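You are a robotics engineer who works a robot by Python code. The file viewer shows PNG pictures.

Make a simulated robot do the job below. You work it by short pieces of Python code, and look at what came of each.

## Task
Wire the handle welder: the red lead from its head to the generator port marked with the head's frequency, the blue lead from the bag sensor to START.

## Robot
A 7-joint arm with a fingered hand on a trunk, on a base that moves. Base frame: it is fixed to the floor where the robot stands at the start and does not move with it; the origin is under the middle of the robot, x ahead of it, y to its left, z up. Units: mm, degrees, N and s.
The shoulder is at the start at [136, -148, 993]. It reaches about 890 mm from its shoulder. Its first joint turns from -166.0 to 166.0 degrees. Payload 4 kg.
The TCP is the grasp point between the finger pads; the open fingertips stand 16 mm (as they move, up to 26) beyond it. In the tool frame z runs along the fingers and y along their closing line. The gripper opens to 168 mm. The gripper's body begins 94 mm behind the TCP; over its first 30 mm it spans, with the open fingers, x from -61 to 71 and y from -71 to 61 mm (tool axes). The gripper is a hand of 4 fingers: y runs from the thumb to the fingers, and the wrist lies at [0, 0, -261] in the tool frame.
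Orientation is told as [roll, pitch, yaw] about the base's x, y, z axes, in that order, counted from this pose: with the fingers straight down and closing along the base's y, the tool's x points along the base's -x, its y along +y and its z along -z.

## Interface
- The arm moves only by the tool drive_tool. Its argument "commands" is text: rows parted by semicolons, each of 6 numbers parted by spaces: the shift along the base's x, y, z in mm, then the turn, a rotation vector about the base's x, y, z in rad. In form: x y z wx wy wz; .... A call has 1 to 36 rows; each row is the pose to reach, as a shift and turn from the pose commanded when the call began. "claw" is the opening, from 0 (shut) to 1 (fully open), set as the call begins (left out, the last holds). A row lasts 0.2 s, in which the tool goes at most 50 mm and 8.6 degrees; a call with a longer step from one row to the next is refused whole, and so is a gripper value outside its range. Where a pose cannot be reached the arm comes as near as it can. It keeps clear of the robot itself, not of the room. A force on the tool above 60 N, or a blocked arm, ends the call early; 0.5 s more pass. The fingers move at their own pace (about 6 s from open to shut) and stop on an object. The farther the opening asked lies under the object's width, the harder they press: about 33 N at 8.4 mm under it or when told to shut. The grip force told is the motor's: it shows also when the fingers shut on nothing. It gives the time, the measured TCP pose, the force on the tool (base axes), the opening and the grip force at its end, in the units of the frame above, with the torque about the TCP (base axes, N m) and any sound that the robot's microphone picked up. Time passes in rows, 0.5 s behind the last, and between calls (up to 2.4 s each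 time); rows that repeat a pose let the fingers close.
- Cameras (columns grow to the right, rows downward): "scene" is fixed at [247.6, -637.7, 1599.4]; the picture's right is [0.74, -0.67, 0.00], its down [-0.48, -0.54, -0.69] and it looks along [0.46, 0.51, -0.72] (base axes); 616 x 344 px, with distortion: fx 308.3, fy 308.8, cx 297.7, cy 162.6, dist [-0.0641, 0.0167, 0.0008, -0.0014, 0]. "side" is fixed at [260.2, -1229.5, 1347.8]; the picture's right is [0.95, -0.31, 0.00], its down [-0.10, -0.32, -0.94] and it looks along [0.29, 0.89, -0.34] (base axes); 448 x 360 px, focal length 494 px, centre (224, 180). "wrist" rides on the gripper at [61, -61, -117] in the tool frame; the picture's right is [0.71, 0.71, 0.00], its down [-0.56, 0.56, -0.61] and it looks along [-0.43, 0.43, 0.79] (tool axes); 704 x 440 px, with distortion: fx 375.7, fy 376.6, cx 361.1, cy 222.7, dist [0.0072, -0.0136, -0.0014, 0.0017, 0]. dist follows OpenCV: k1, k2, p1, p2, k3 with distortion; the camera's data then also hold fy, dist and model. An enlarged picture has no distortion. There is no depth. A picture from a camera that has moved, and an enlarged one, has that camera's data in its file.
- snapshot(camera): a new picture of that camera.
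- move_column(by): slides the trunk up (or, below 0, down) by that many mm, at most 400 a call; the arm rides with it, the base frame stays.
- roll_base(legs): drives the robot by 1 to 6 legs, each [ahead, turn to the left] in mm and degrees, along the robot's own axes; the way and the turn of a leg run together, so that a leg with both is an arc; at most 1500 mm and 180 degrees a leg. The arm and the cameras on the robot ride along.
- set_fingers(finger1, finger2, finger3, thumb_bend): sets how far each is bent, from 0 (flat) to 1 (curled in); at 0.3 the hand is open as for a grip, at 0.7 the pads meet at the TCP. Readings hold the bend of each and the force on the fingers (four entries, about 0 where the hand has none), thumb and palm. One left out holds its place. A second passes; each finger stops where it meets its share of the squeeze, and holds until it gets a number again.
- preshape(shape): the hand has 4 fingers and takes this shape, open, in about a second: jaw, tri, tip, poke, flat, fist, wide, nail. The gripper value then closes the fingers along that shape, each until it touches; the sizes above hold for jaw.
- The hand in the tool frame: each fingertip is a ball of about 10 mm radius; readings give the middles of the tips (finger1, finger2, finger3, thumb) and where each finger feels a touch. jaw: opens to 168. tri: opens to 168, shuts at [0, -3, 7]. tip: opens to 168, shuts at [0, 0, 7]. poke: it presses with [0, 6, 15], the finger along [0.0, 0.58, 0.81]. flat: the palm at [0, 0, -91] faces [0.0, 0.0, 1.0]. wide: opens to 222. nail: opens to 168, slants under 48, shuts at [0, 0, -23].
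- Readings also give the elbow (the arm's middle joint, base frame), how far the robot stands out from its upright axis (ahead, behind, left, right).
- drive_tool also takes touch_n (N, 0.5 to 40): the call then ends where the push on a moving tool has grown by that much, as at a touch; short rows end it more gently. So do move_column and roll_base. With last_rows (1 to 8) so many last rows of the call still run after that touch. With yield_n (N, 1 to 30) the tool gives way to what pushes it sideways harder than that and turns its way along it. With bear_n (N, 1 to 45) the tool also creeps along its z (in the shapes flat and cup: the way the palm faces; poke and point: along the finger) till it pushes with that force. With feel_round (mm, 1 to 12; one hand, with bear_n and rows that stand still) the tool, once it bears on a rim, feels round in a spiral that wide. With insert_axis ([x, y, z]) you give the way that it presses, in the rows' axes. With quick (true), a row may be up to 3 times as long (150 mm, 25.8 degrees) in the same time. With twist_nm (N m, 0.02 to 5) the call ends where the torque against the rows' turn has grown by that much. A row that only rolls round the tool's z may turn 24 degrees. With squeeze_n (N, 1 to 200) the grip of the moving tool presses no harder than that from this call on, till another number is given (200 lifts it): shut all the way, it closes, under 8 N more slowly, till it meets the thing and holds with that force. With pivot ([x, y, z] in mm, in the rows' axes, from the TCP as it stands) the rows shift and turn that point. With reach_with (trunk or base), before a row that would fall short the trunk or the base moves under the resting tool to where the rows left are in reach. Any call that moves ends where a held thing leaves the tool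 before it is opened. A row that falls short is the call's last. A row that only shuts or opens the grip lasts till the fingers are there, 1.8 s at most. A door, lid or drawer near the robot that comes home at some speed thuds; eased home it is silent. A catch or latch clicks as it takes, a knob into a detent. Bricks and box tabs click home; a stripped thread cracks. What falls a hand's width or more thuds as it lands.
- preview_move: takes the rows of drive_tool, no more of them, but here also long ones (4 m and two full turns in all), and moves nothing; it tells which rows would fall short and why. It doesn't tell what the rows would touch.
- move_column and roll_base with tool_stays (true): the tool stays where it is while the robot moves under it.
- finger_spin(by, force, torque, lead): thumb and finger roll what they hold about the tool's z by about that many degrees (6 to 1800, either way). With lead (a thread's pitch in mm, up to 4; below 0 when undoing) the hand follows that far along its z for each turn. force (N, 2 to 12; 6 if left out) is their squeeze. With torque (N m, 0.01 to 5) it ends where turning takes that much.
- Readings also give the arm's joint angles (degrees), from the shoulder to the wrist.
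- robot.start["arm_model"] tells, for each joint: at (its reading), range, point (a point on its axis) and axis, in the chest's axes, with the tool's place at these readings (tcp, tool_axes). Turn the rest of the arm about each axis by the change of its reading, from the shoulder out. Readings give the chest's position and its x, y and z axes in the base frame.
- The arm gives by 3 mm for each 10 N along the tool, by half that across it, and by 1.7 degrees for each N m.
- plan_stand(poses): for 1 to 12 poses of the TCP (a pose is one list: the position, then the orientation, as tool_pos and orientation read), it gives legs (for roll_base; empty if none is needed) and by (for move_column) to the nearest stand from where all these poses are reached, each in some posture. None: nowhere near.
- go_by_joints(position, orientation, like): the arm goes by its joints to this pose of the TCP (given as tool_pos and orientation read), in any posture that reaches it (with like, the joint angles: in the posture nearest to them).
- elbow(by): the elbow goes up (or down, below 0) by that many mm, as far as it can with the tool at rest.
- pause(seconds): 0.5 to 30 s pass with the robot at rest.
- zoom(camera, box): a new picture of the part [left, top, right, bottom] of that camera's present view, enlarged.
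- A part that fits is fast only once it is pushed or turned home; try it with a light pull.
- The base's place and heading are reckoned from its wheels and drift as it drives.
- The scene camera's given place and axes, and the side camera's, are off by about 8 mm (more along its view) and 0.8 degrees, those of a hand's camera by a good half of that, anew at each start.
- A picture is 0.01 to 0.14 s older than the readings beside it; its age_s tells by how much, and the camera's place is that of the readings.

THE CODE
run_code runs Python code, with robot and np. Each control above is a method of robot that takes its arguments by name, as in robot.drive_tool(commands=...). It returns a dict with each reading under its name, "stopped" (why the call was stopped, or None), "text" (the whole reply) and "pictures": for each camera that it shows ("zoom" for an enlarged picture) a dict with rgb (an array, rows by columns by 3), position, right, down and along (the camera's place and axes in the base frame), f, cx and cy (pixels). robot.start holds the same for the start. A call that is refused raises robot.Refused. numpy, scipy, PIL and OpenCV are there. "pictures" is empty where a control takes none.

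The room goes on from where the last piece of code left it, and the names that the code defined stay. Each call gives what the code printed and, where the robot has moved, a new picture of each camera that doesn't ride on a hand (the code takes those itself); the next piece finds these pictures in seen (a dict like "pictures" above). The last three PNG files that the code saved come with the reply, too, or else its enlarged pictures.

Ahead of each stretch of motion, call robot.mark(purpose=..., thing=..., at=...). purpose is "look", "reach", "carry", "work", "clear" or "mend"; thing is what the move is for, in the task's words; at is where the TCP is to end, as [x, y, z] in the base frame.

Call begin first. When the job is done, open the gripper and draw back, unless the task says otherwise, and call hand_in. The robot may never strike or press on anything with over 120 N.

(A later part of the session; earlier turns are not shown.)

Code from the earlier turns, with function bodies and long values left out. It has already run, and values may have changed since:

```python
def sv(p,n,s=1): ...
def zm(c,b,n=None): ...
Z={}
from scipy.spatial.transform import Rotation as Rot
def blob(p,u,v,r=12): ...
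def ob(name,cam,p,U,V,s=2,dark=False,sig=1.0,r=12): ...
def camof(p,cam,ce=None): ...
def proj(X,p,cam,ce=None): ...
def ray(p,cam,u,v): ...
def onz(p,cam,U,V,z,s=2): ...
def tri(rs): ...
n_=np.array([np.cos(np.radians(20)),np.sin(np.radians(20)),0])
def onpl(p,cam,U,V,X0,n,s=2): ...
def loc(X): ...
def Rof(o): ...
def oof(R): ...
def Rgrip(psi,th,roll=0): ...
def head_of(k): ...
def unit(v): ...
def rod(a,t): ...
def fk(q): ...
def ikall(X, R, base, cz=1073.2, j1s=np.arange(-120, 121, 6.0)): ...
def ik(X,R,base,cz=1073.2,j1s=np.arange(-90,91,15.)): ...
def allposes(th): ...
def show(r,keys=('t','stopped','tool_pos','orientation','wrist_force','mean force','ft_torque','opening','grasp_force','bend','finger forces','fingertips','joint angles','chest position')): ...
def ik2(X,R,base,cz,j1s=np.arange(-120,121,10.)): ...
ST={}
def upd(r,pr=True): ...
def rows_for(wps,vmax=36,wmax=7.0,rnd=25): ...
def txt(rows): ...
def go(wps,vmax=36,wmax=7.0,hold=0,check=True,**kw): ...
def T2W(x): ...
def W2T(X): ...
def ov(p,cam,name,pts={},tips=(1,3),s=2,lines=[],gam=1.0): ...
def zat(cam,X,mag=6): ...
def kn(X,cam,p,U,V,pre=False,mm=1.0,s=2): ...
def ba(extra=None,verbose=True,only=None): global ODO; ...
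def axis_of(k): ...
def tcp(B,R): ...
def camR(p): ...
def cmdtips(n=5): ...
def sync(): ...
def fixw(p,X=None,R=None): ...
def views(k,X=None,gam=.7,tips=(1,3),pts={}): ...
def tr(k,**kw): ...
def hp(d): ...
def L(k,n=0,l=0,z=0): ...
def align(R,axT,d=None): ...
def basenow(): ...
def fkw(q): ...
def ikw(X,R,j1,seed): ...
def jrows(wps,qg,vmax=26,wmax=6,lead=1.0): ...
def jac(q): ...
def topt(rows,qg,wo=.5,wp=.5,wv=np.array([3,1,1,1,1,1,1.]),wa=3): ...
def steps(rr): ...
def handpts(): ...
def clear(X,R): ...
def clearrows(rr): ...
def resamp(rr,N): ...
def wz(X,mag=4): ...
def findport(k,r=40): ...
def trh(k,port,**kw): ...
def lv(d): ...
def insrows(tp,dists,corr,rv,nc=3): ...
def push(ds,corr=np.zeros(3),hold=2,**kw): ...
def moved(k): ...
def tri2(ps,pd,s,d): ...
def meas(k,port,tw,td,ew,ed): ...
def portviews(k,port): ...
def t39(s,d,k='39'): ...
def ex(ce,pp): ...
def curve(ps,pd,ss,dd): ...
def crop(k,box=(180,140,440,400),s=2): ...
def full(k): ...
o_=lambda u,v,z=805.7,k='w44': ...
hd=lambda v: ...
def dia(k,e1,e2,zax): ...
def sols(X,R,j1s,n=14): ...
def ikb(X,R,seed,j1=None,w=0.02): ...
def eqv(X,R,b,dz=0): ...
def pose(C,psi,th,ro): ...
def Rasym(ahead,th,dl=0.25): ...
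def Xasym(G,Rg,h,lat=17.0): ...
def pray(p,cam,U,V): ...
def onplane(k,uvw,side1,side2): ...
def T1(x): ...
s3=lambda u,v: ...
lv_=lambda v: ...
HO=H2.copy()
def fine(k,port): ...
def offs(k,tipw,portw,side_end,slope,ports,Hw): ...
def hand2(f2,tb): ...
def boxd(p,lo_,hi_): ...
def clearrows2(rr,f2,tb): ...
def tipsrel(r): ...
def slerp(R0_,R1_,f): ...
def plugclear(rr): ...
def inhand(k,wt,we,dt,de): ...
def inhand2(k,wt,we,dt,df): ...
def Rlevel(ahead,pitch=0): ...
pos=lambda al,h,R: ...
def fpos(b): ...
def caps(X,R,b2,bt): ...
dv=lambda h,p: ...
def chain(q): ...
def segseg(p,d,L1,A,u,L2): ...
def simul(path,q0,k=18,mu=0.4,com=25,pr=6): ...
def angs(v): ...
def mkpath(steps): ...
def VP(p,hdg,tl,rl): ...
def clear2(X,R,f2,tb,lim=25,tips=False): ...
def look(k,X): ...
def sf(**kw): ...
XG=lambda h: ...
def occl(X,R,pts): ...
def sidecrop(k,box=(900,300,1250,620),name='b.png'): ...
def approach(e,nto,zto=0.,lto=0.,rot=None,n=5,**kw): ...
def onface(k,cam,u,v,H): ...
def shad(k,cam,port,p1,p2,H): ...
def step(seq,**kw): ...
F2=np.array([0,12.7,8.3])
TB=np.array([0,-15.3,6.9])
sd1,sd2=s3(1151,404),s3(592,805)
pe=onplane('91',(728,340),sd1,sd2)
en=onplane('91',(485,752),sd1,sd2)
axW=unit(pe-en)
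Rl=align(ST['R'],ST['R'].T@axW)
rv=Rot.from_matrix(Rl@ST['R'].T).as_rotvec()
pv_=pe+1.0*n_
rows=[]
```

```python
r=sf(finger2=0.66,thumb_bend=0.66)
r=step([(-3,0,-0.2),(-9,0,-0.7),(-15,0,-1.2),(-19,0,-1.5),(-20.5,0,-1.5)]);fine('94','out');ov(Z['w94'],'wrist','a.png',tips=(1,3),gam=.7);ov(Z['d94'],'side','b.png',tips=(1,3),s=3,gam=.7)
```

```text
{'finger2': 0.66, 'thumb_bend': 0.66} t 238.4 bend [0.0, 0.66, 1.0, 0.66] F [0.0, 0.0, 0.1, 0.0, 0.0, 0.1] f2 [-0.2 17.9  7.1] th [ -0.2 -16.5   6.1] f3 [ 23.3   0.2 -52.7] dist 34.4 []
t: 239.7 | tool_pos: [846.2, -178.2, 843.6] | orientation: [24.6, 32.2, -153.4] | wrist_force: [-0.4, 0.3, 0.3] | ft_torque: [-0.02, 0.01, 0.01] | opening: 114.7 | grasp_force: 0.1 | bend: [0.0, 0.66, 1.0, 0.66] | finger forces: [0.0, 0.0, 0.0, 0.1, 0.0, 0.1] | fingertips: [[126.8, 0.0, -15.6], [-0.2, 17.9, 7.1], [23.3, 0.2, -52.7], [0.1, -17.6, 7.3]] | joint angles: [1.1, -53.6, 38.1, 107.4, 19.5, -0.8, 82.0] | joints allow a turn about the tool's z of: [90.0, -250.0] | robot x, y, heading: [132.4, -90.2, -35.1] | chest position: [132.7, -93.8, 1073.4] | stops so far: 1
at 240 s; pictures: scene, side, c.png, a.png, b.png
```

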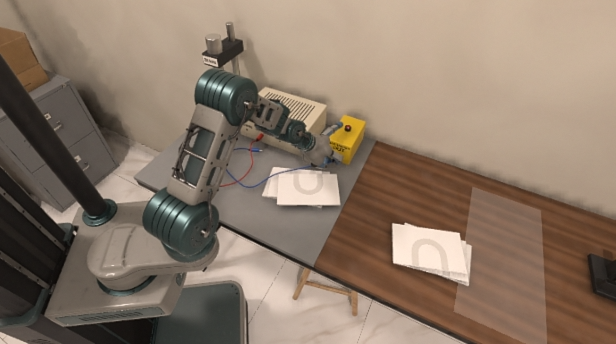

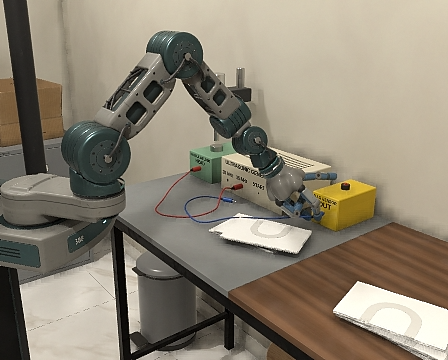

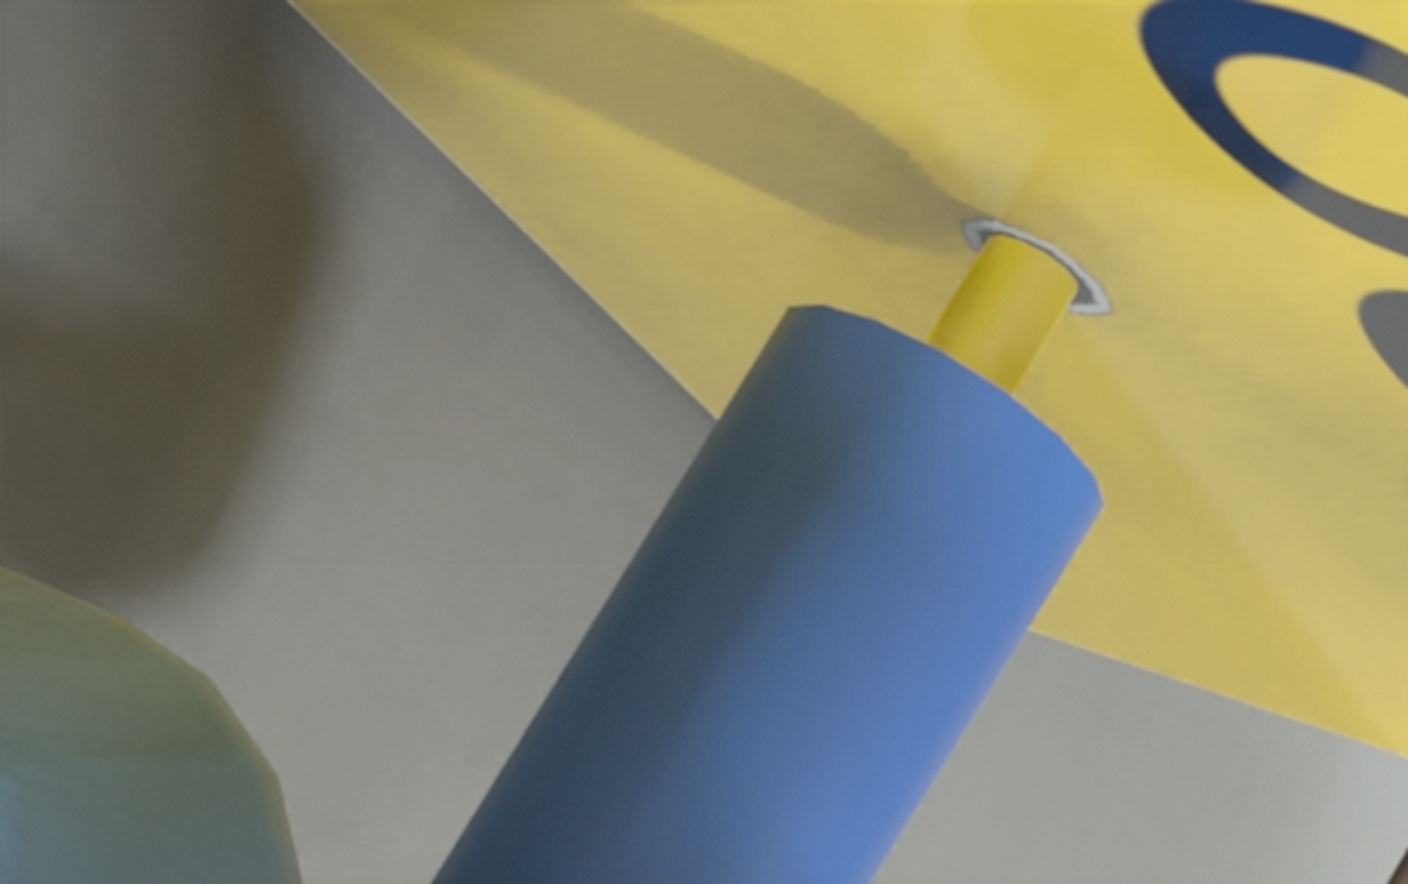

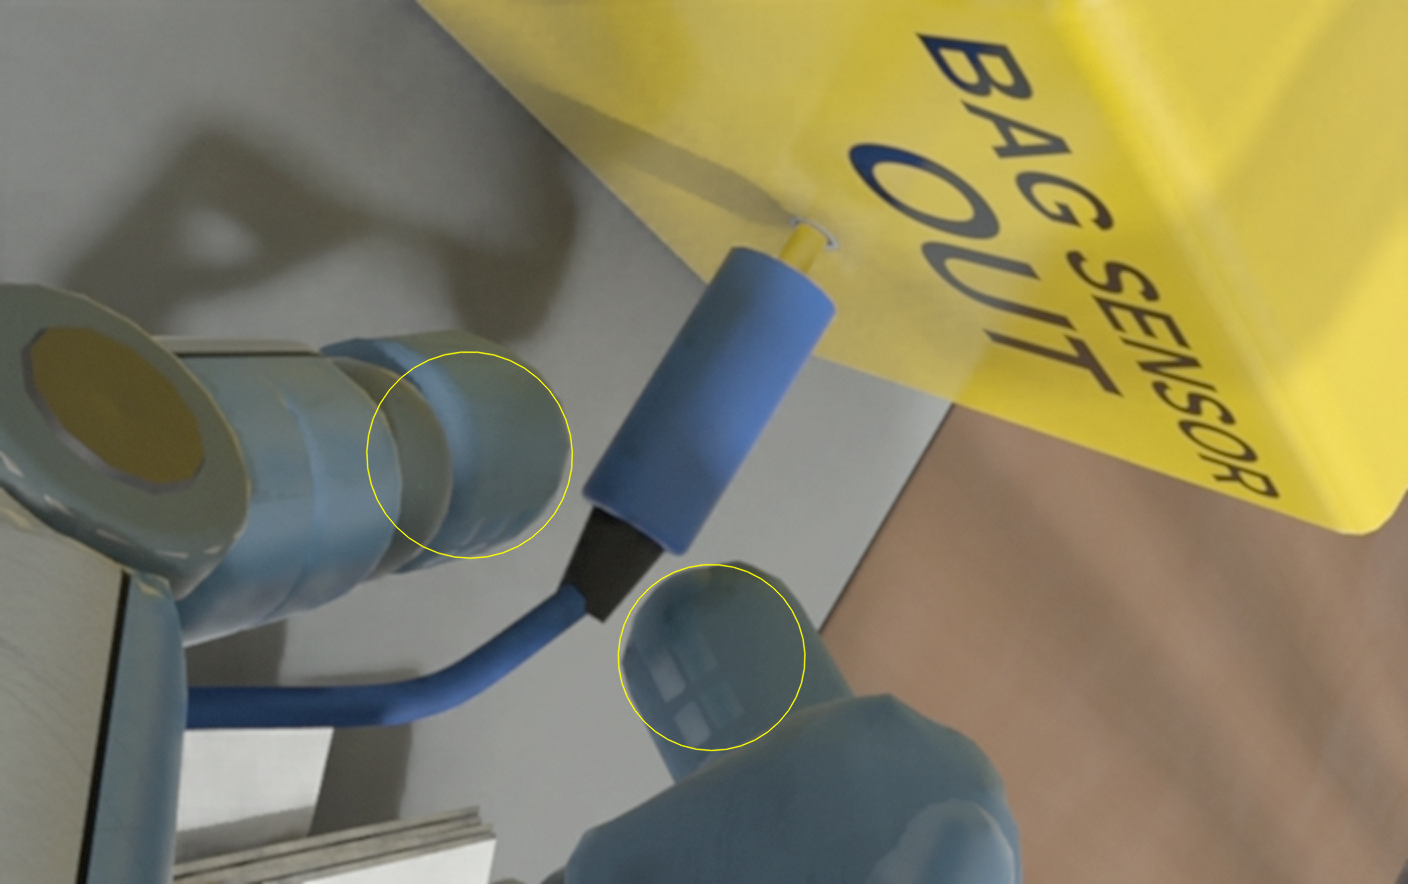

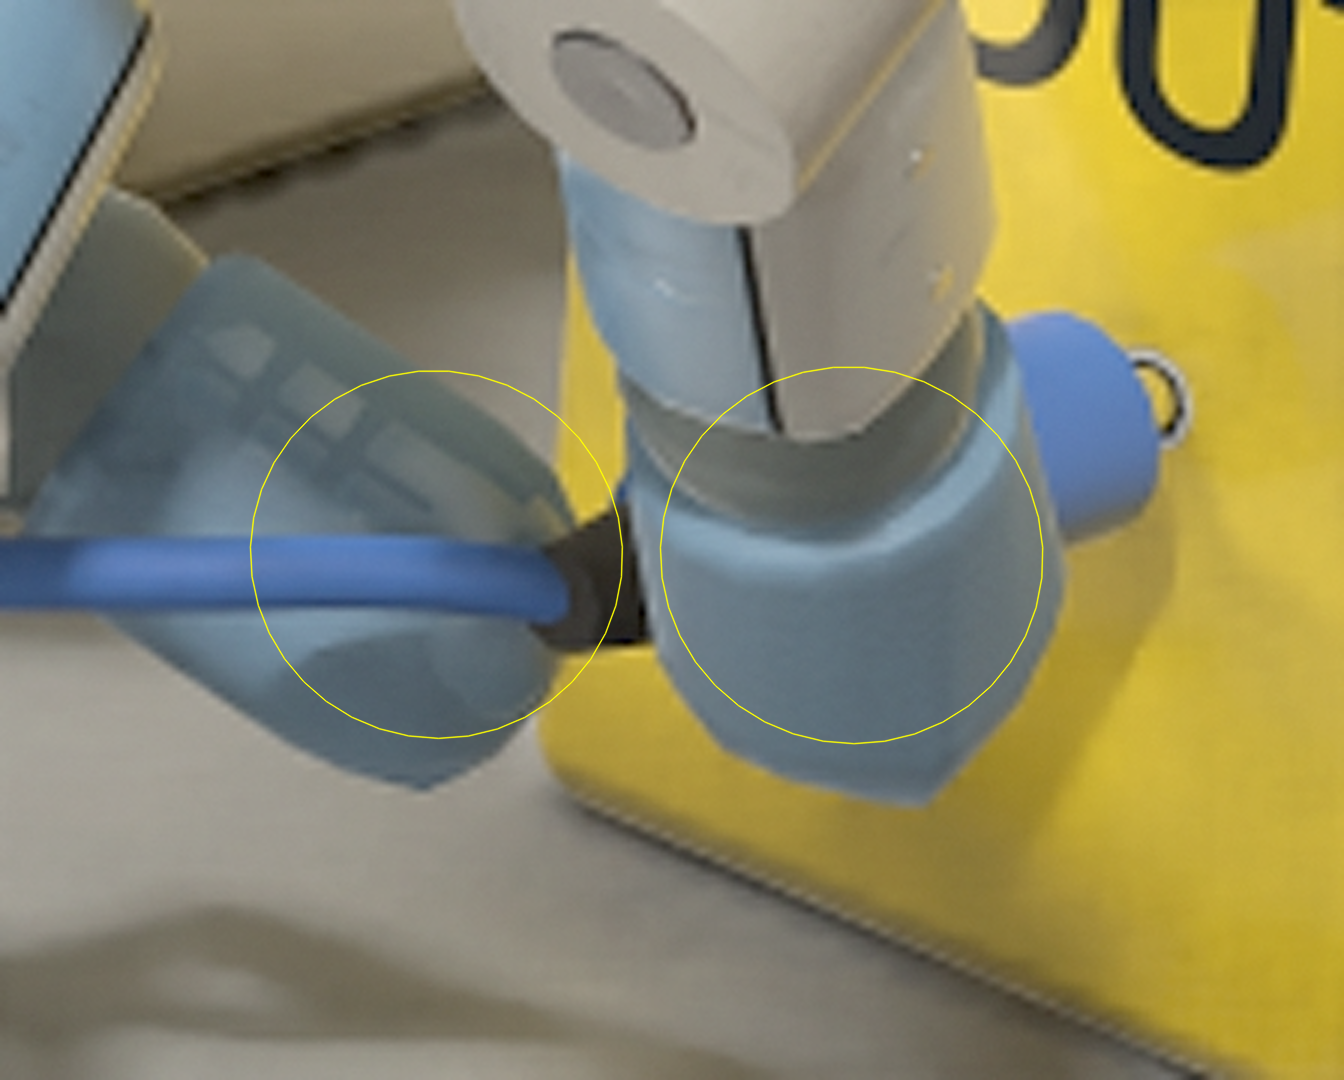

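```python
r=sf(finger2=0.696,thumb_bend=0.697)
ff=r['finger forces']
if min(ff[1],ff[4])>0.8:
    r=step([(1,0,0.1),(2.2,0,0.2),(3.4,0,0.3),(4.6,0,.4),(5.8,0,.5),(7,0,.5),(8.2,0,.5),(9.4,0,.5),(10.5,0,.5),(10.5,0,.5),(10.5,0,.5)],touch_n=22)
fine('95','out')
```

```text
{'finger2': 0.696, 'thumb_bend': 0.697} t 240.9 bend [0.0, 0.68, 1.0, 0.69] F [0.0, 3.8, 0.0, 0.1, 4.5, 0.0] f2 [ 0.  11.1  7.7] th [  0.1 -11.7   7.8] f3 [ 23.3   0.2 -52.7] dist 22.8 ['touch: [-, [2.5, 3.8, 9.1], -, [3.2, -6.4, 9.8]]']
t: 243.3 | tool_pos: [855.2, -175.0, 845.0] | orientation: [24.7, 32.0, -153.6] | wrist_force: [-4.2, -1.3, 0.0] | mean force: [-4.94, -0.59, -0.08] | ft_torque: [0.0, 0.04, -0.03] | opening: 114.2 | grasp_force: 8.9 | bend: [0.0, 0.66, 1.0, 0.69] | finger forces: [0.0, 8.3, 0.0, 0.0, 9.2, 0.0] | fingertips: [[126.8, 0.0, -15.6], [-0.6, 16.9, 9.7], [23.3, 0.2, -52.7], [-0.6, -10.8, 6.8]] | touch: [-, [-1.4, 8.6, 8.1], -, [1.0, -4.3, 7.7]] | joint angles: [0.1, -52.4, 39.3, 105.0, 19.4, 0.6, 81.4] | joints allow a turn about the tool's z of: [90.0, -250.0] | robot x, y, heading: [132.4, -90.2, -35.1] | chest position: [132.2, -93.8, 1073.4] | stops so far: 1
at 243 s; pictures: scene, side, a.png, b.png, c.png
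```

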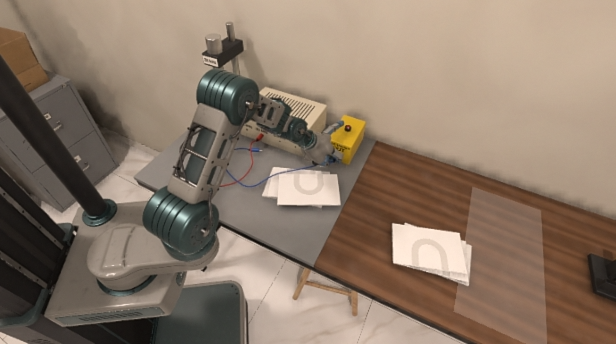

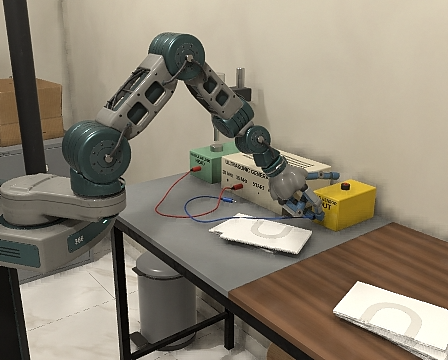

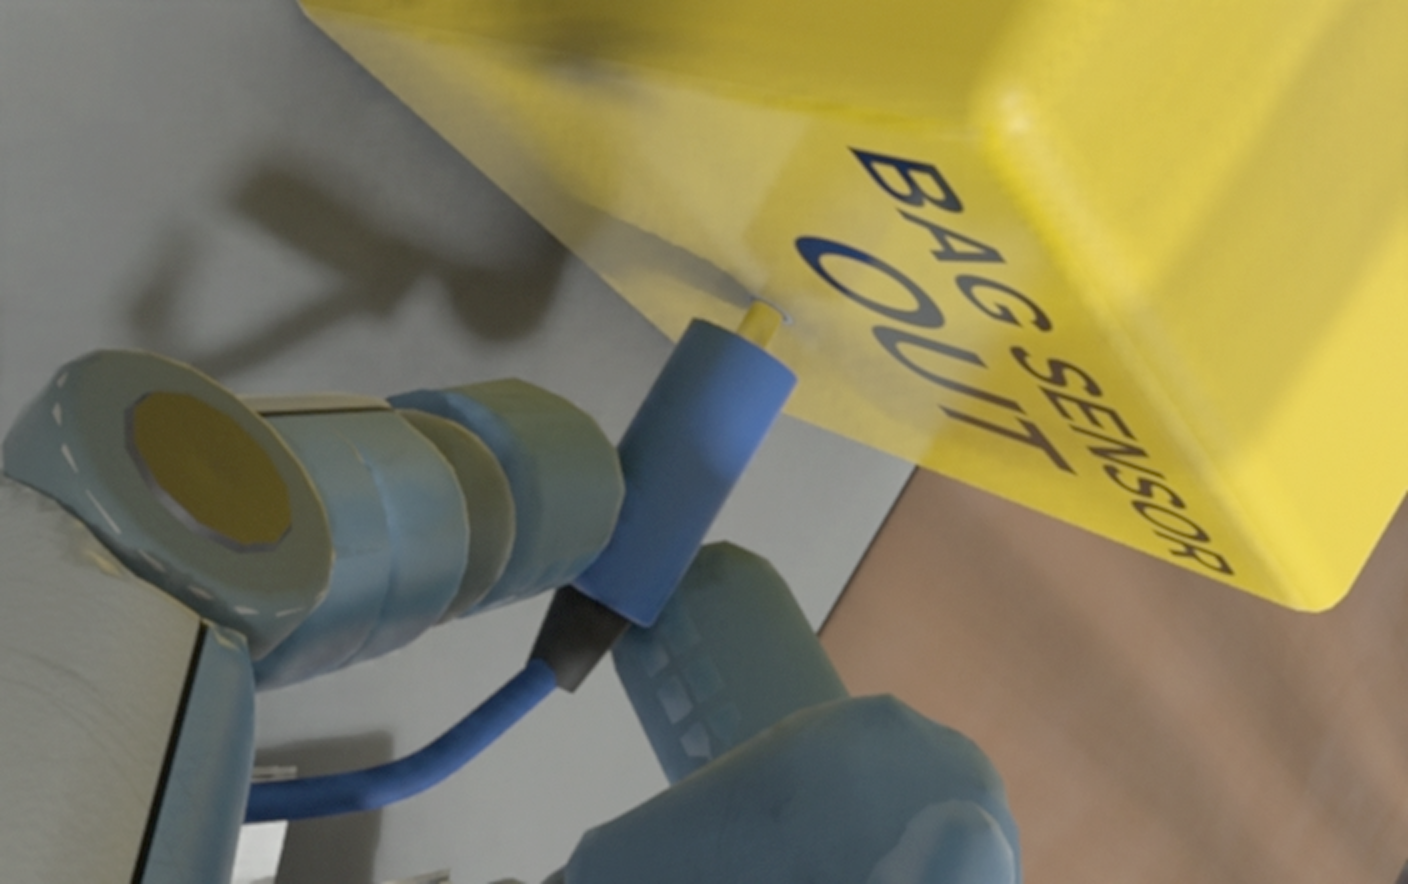

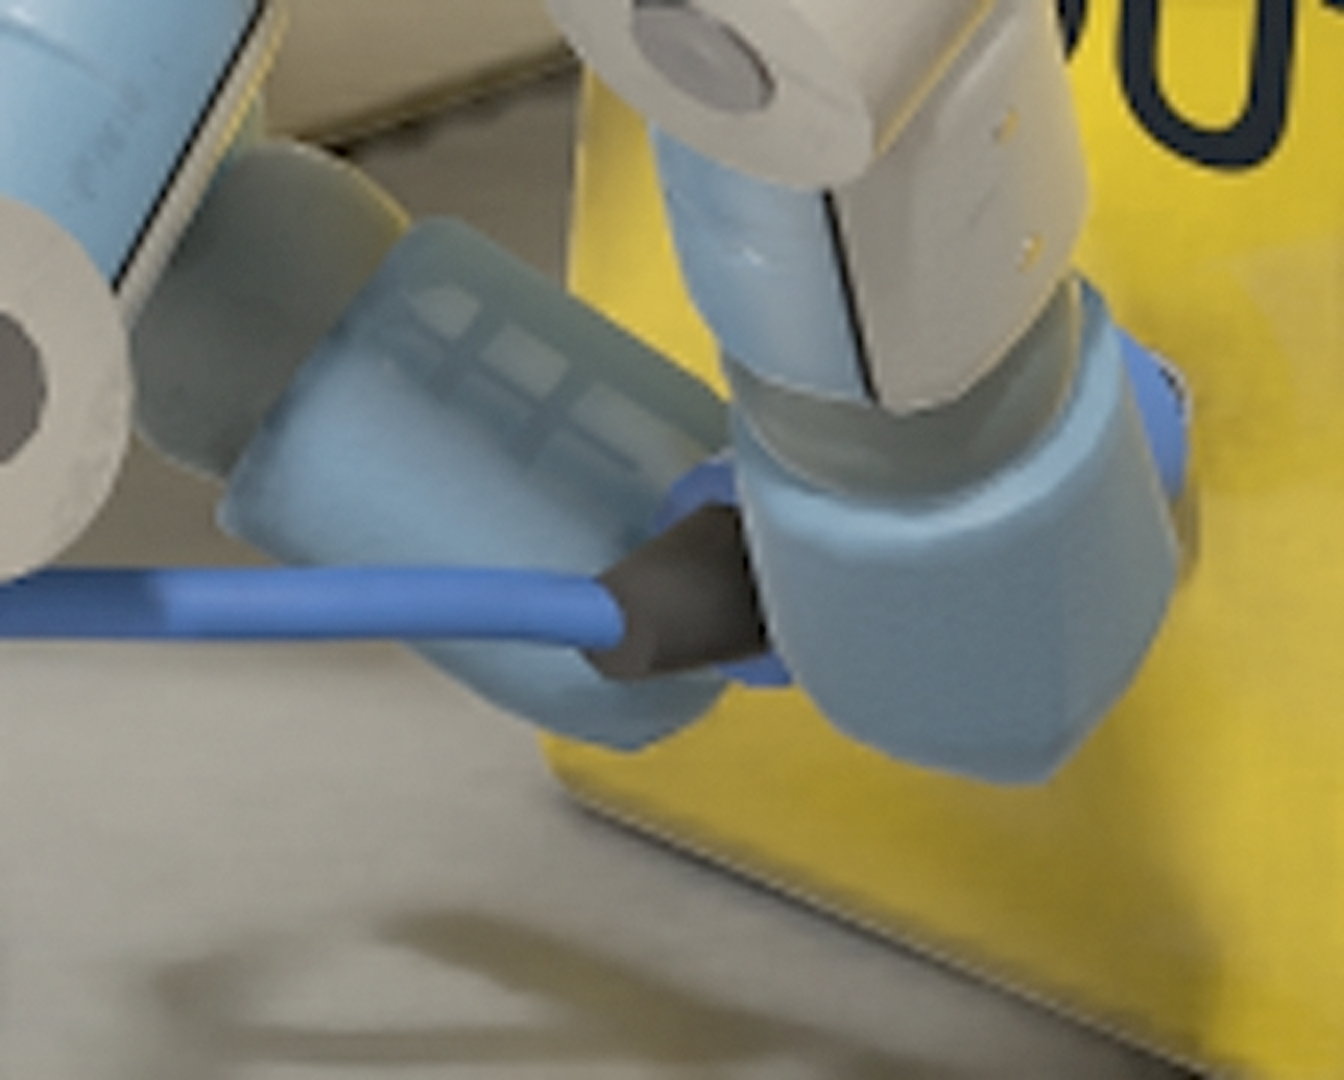

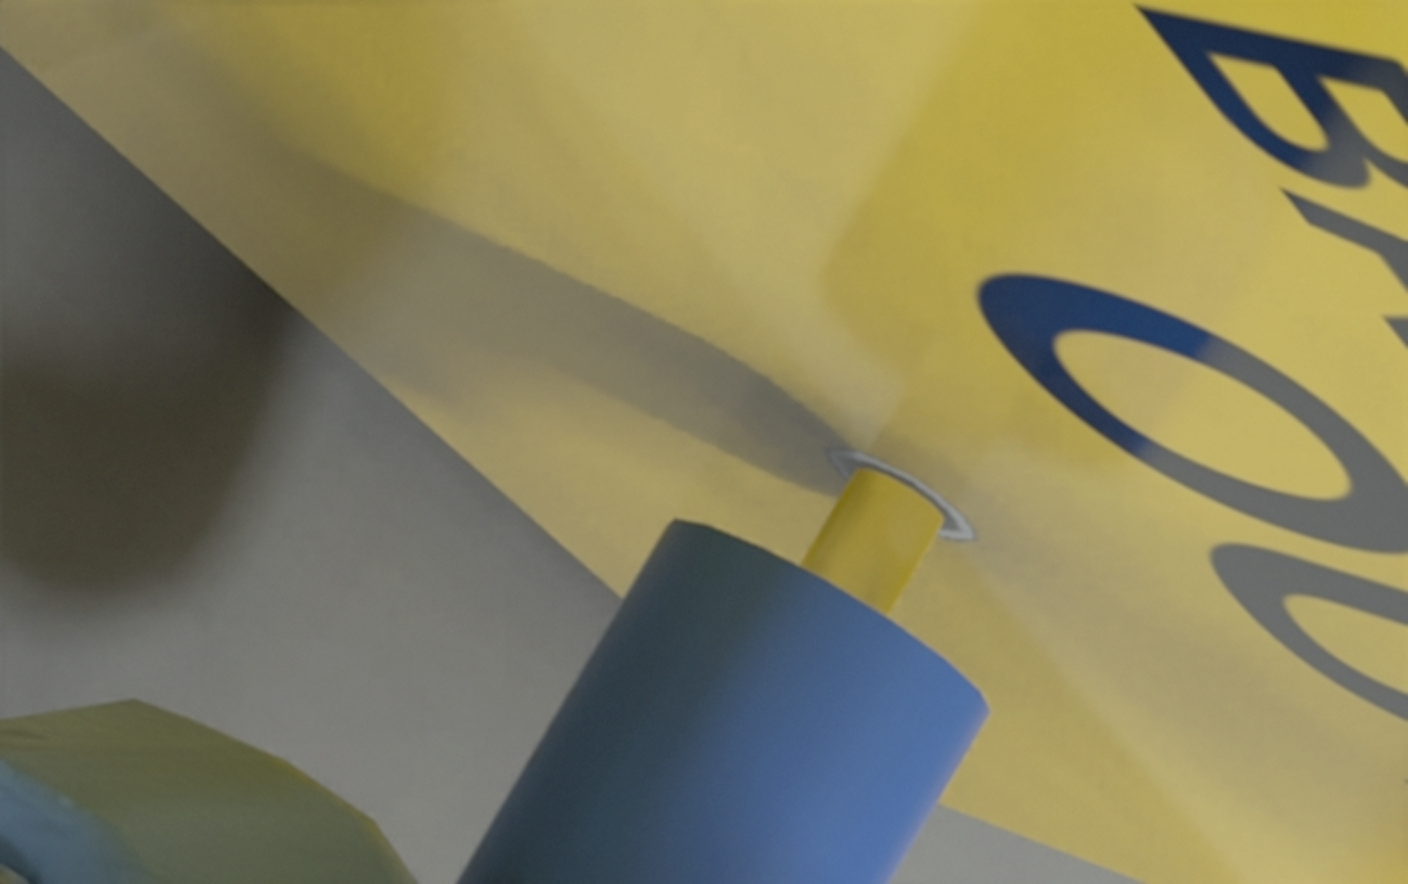

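```python
robot.mark(purpose='mend',thing='blue lead',at=[float(v) for v in np.round(ST['X']-10*n_)])
r=sf(finger2=0.66,thumb_bend=0.668)
r=step([(-2,0,-0.1),(-6,0,-0.2),(-9.5,0,-.3),(-11,0,-.3)]);fine('96','out');ov(Z['w96'],'wrist','a.png',tips=(1,3),gam=.7);ov(Z['d96'],'side','b.png',tips=(1,3),s=3,gam=.7)
```

```text
{'finger2': 0.66, 'thumb_bend': 0.668} t 244.3 bend [0.0, 0.66, 1.0, 0.66] F [0.1, 0.0, 0.0, 0.0, 0.0, 0.0] f2 [-0.9 19.1  6.6] th [ -0.4 -18.3   7.4] f3 [ 23.3   0.2 -52.7] dist 37.4 []
t: 245.4 | tool_pos: [845.7, -178.0, 845.2] | orientation: [24.6, 32.3, -153.4] | wrist_force: [-0.7, 0.8, 0.5] | ft_torque: [0.0, 0.03, -0.01] | opening: 115.1 | grasp_force: 0.0 | bend: [0.0, 0.66, 1.0, 0.66] | finger forces: [0.1, 0.1, 0.0, 0.0, 0.0, 0.0] | fingertips: [[126.8, 0.0, -15.6], [0.6, 18.7, 7.2], [23.3, 0.2, -52.7], [-0.4, -18.3, 7.4]] | joint angles: [1.0, -53.4, 37.9, 107.5, 19.4, -0.8, 81.8] | joints allow a turn about the tool's z of: [90.0, -250.0] | robot x, y, heading: [132.4, -90.2, -35.1] | chest position: [132.5, -93.7, 1073.4] | stops so far: 1
at 245 s; pictures: scene, side, c.png, a.png, b.png
```

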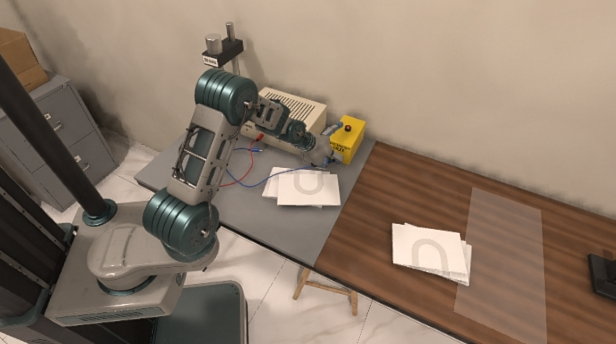

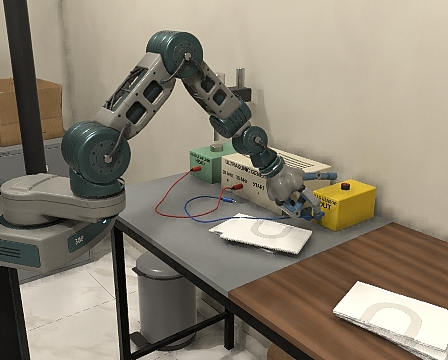

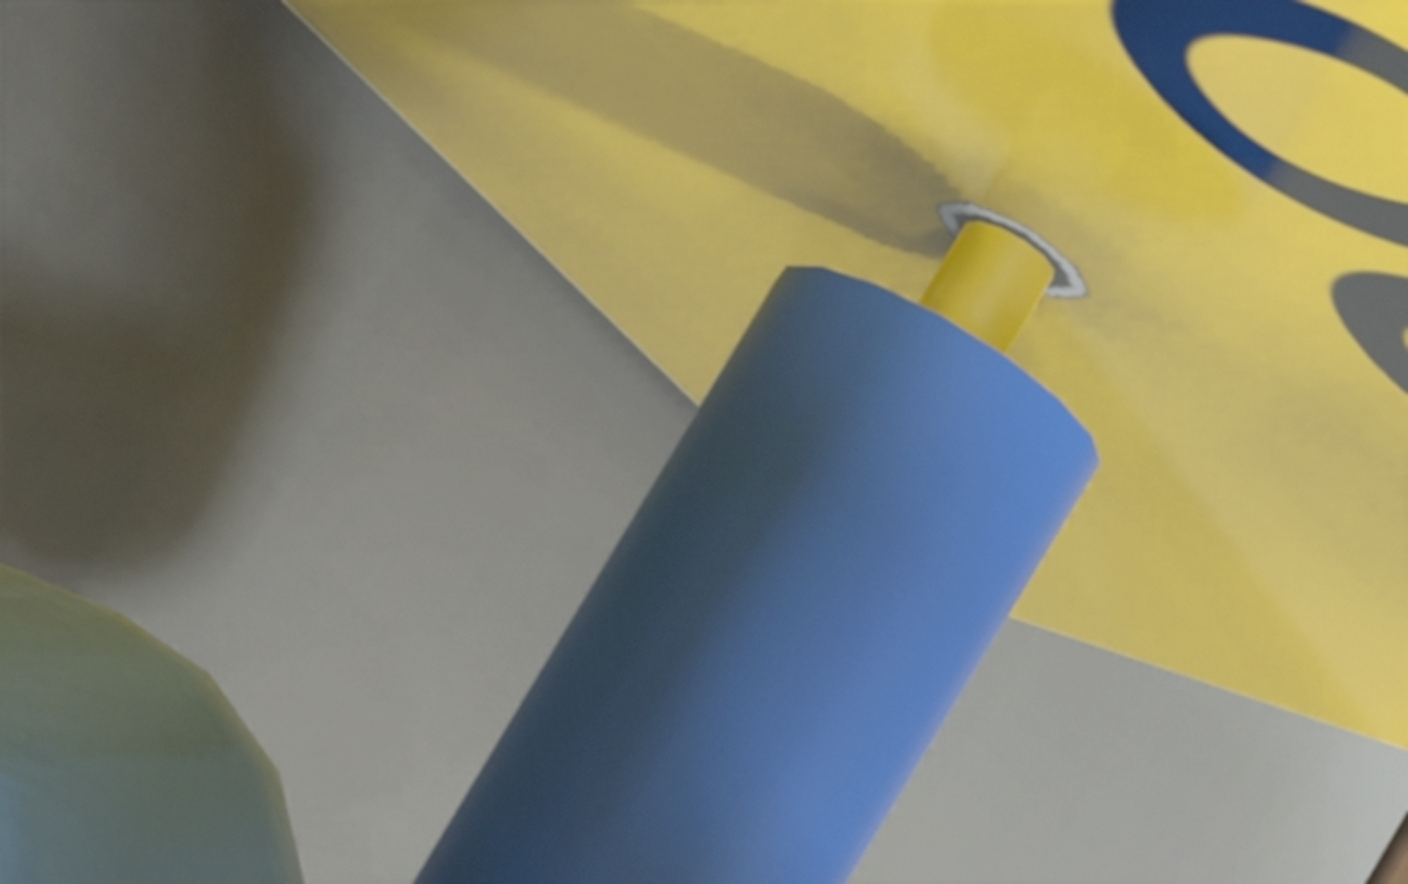

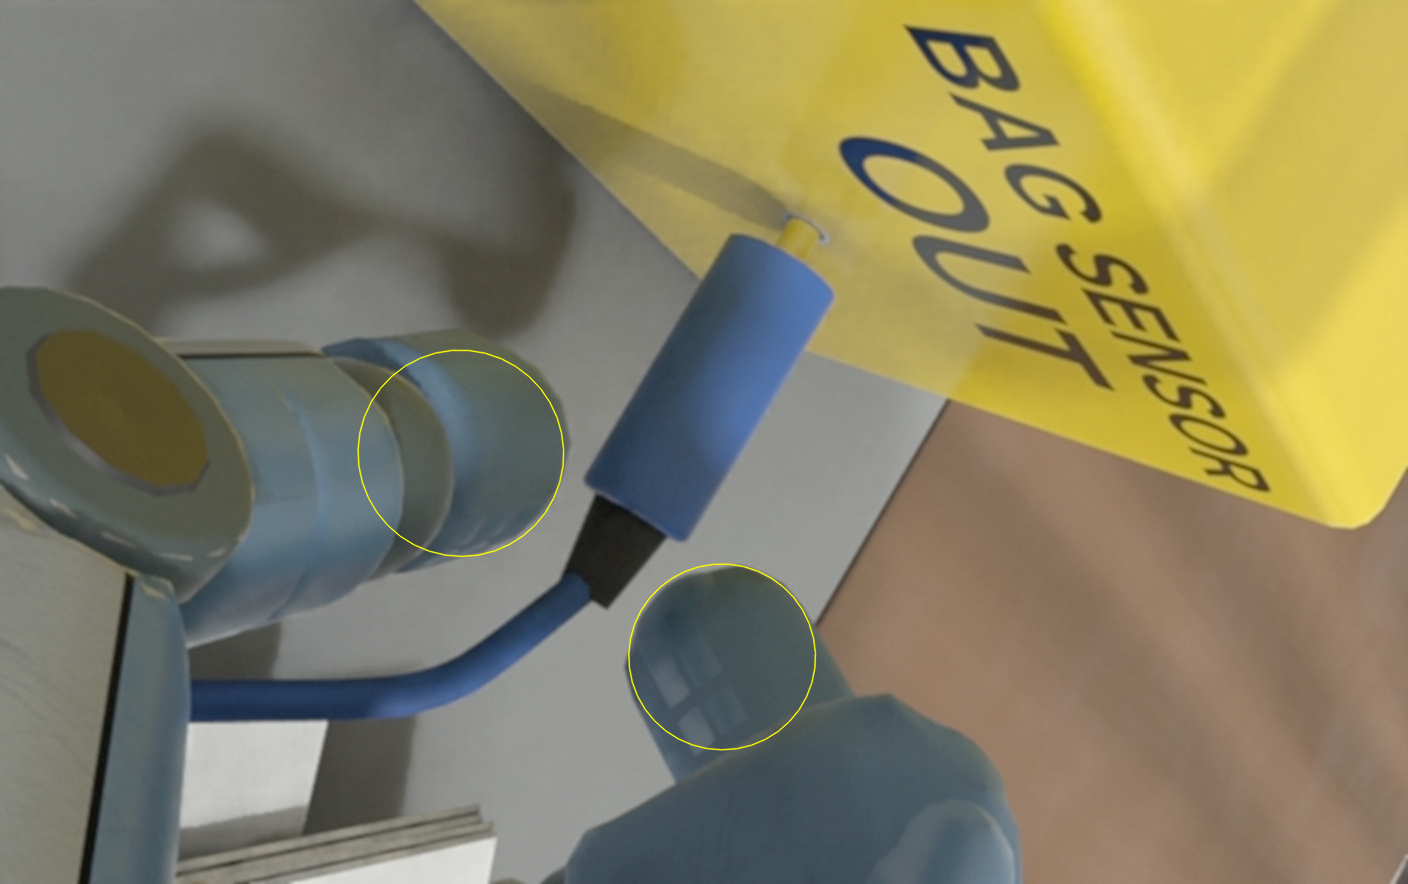

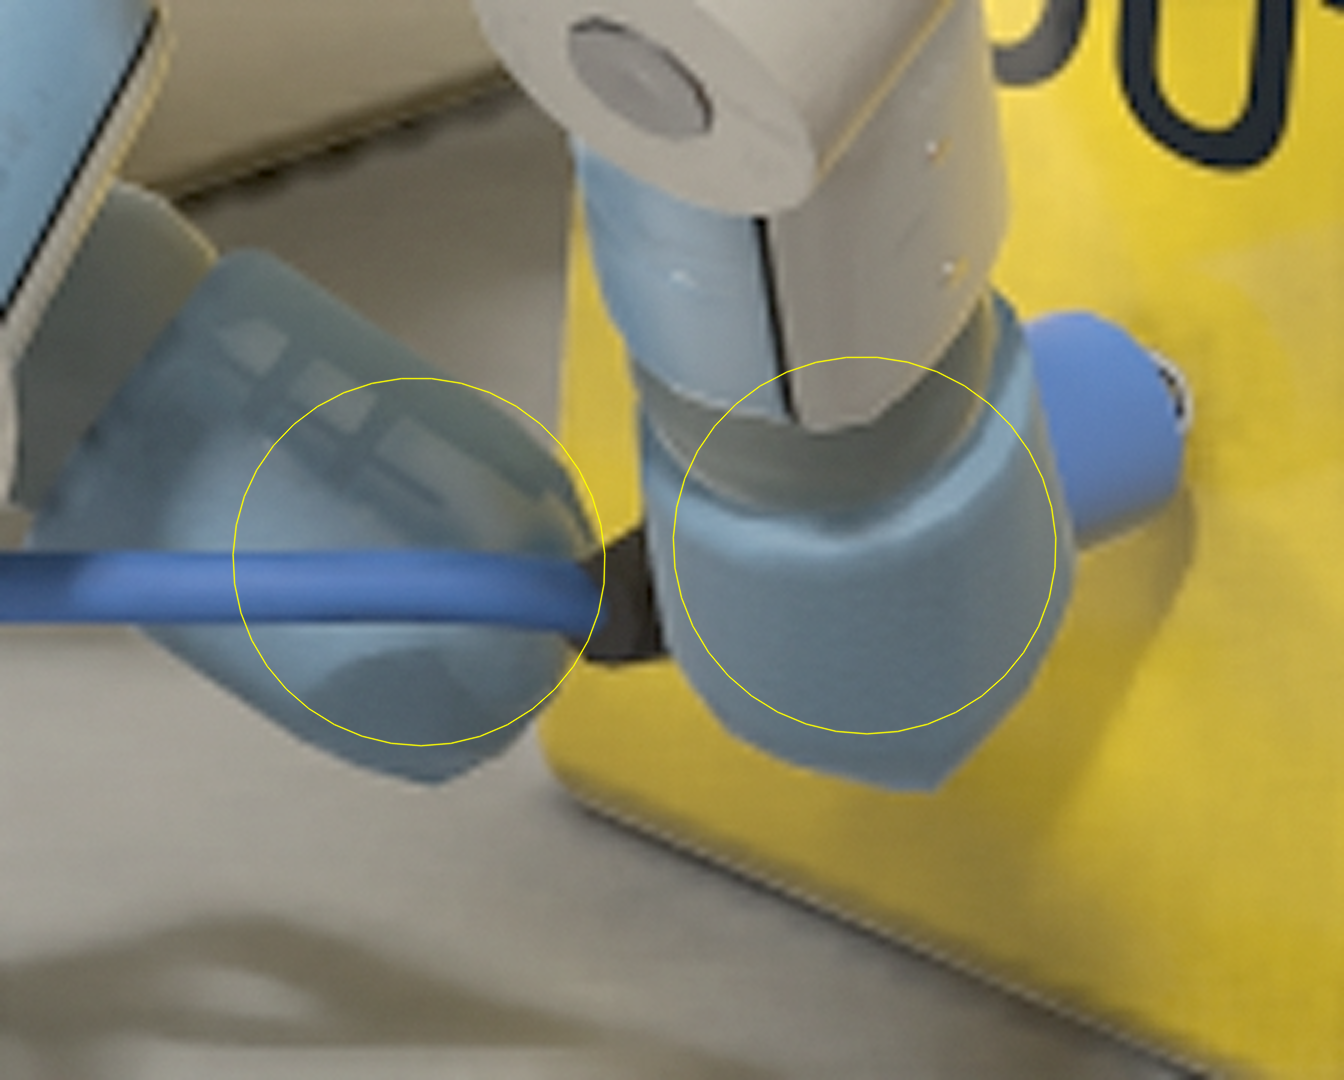

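```python
r=step([(0,-0.2,-0.7),(0,-0.4,-1.3)])
r=sf(finger2=0.713,thumb_bend=0.708);fine('97','out')
```

```text
t: 245.9 | tool_pos: [846.5, -176.3, 844.3] | orientation: [24.6, 32.3, -153.5] | wrist_force: [-1.4, 1.0, 0.5] | ft_torque: [0.01, 0.02, -0.01] | opening: 115.1 | grasp_force: 0.1 | bend: [0.0, 0.66, 1.0, 0.66] | finger forces: [0.1, 0.0, 0.0, 0.1, 0.0, 0.1] | fingertips: [[126.8, 0.0, -15.6], [0.6, 18.7, 7.2], [23.3, 0.2, -52.7], [-0.4, -18.3, 7.4]] | joint angles: [1.0, -53.4, 38.1, 107.4, 19.4, -0.9, 81.9] | joints allow a turn about the tool's z of: [90.0, -250.0] | robot x, y, heading: [132.4, -90.2, -35.1] | chest position: [132.7, -93.7, 1073.4] | stops so far: 1
{'finger2': 0.713, 'thumb_bend': 0.708} t 247.2 bend [0.0, 0.69, 1.0, 0.69] F [0.1, 10.9, 0.0, 0.0, 10.4, 0.0] f2 [ 0.  10.5  6.9] th [  0.1 -11.1   7.1] f3 [ 23.3   0.2 -52.7] dist 21.6 ['touch: [-, [0.8, 3.7, 5.9], -, [2.5, -4.8, 7.6]]']
at 247 s; pictures: scene, side, a.png, b.png, c.png
```

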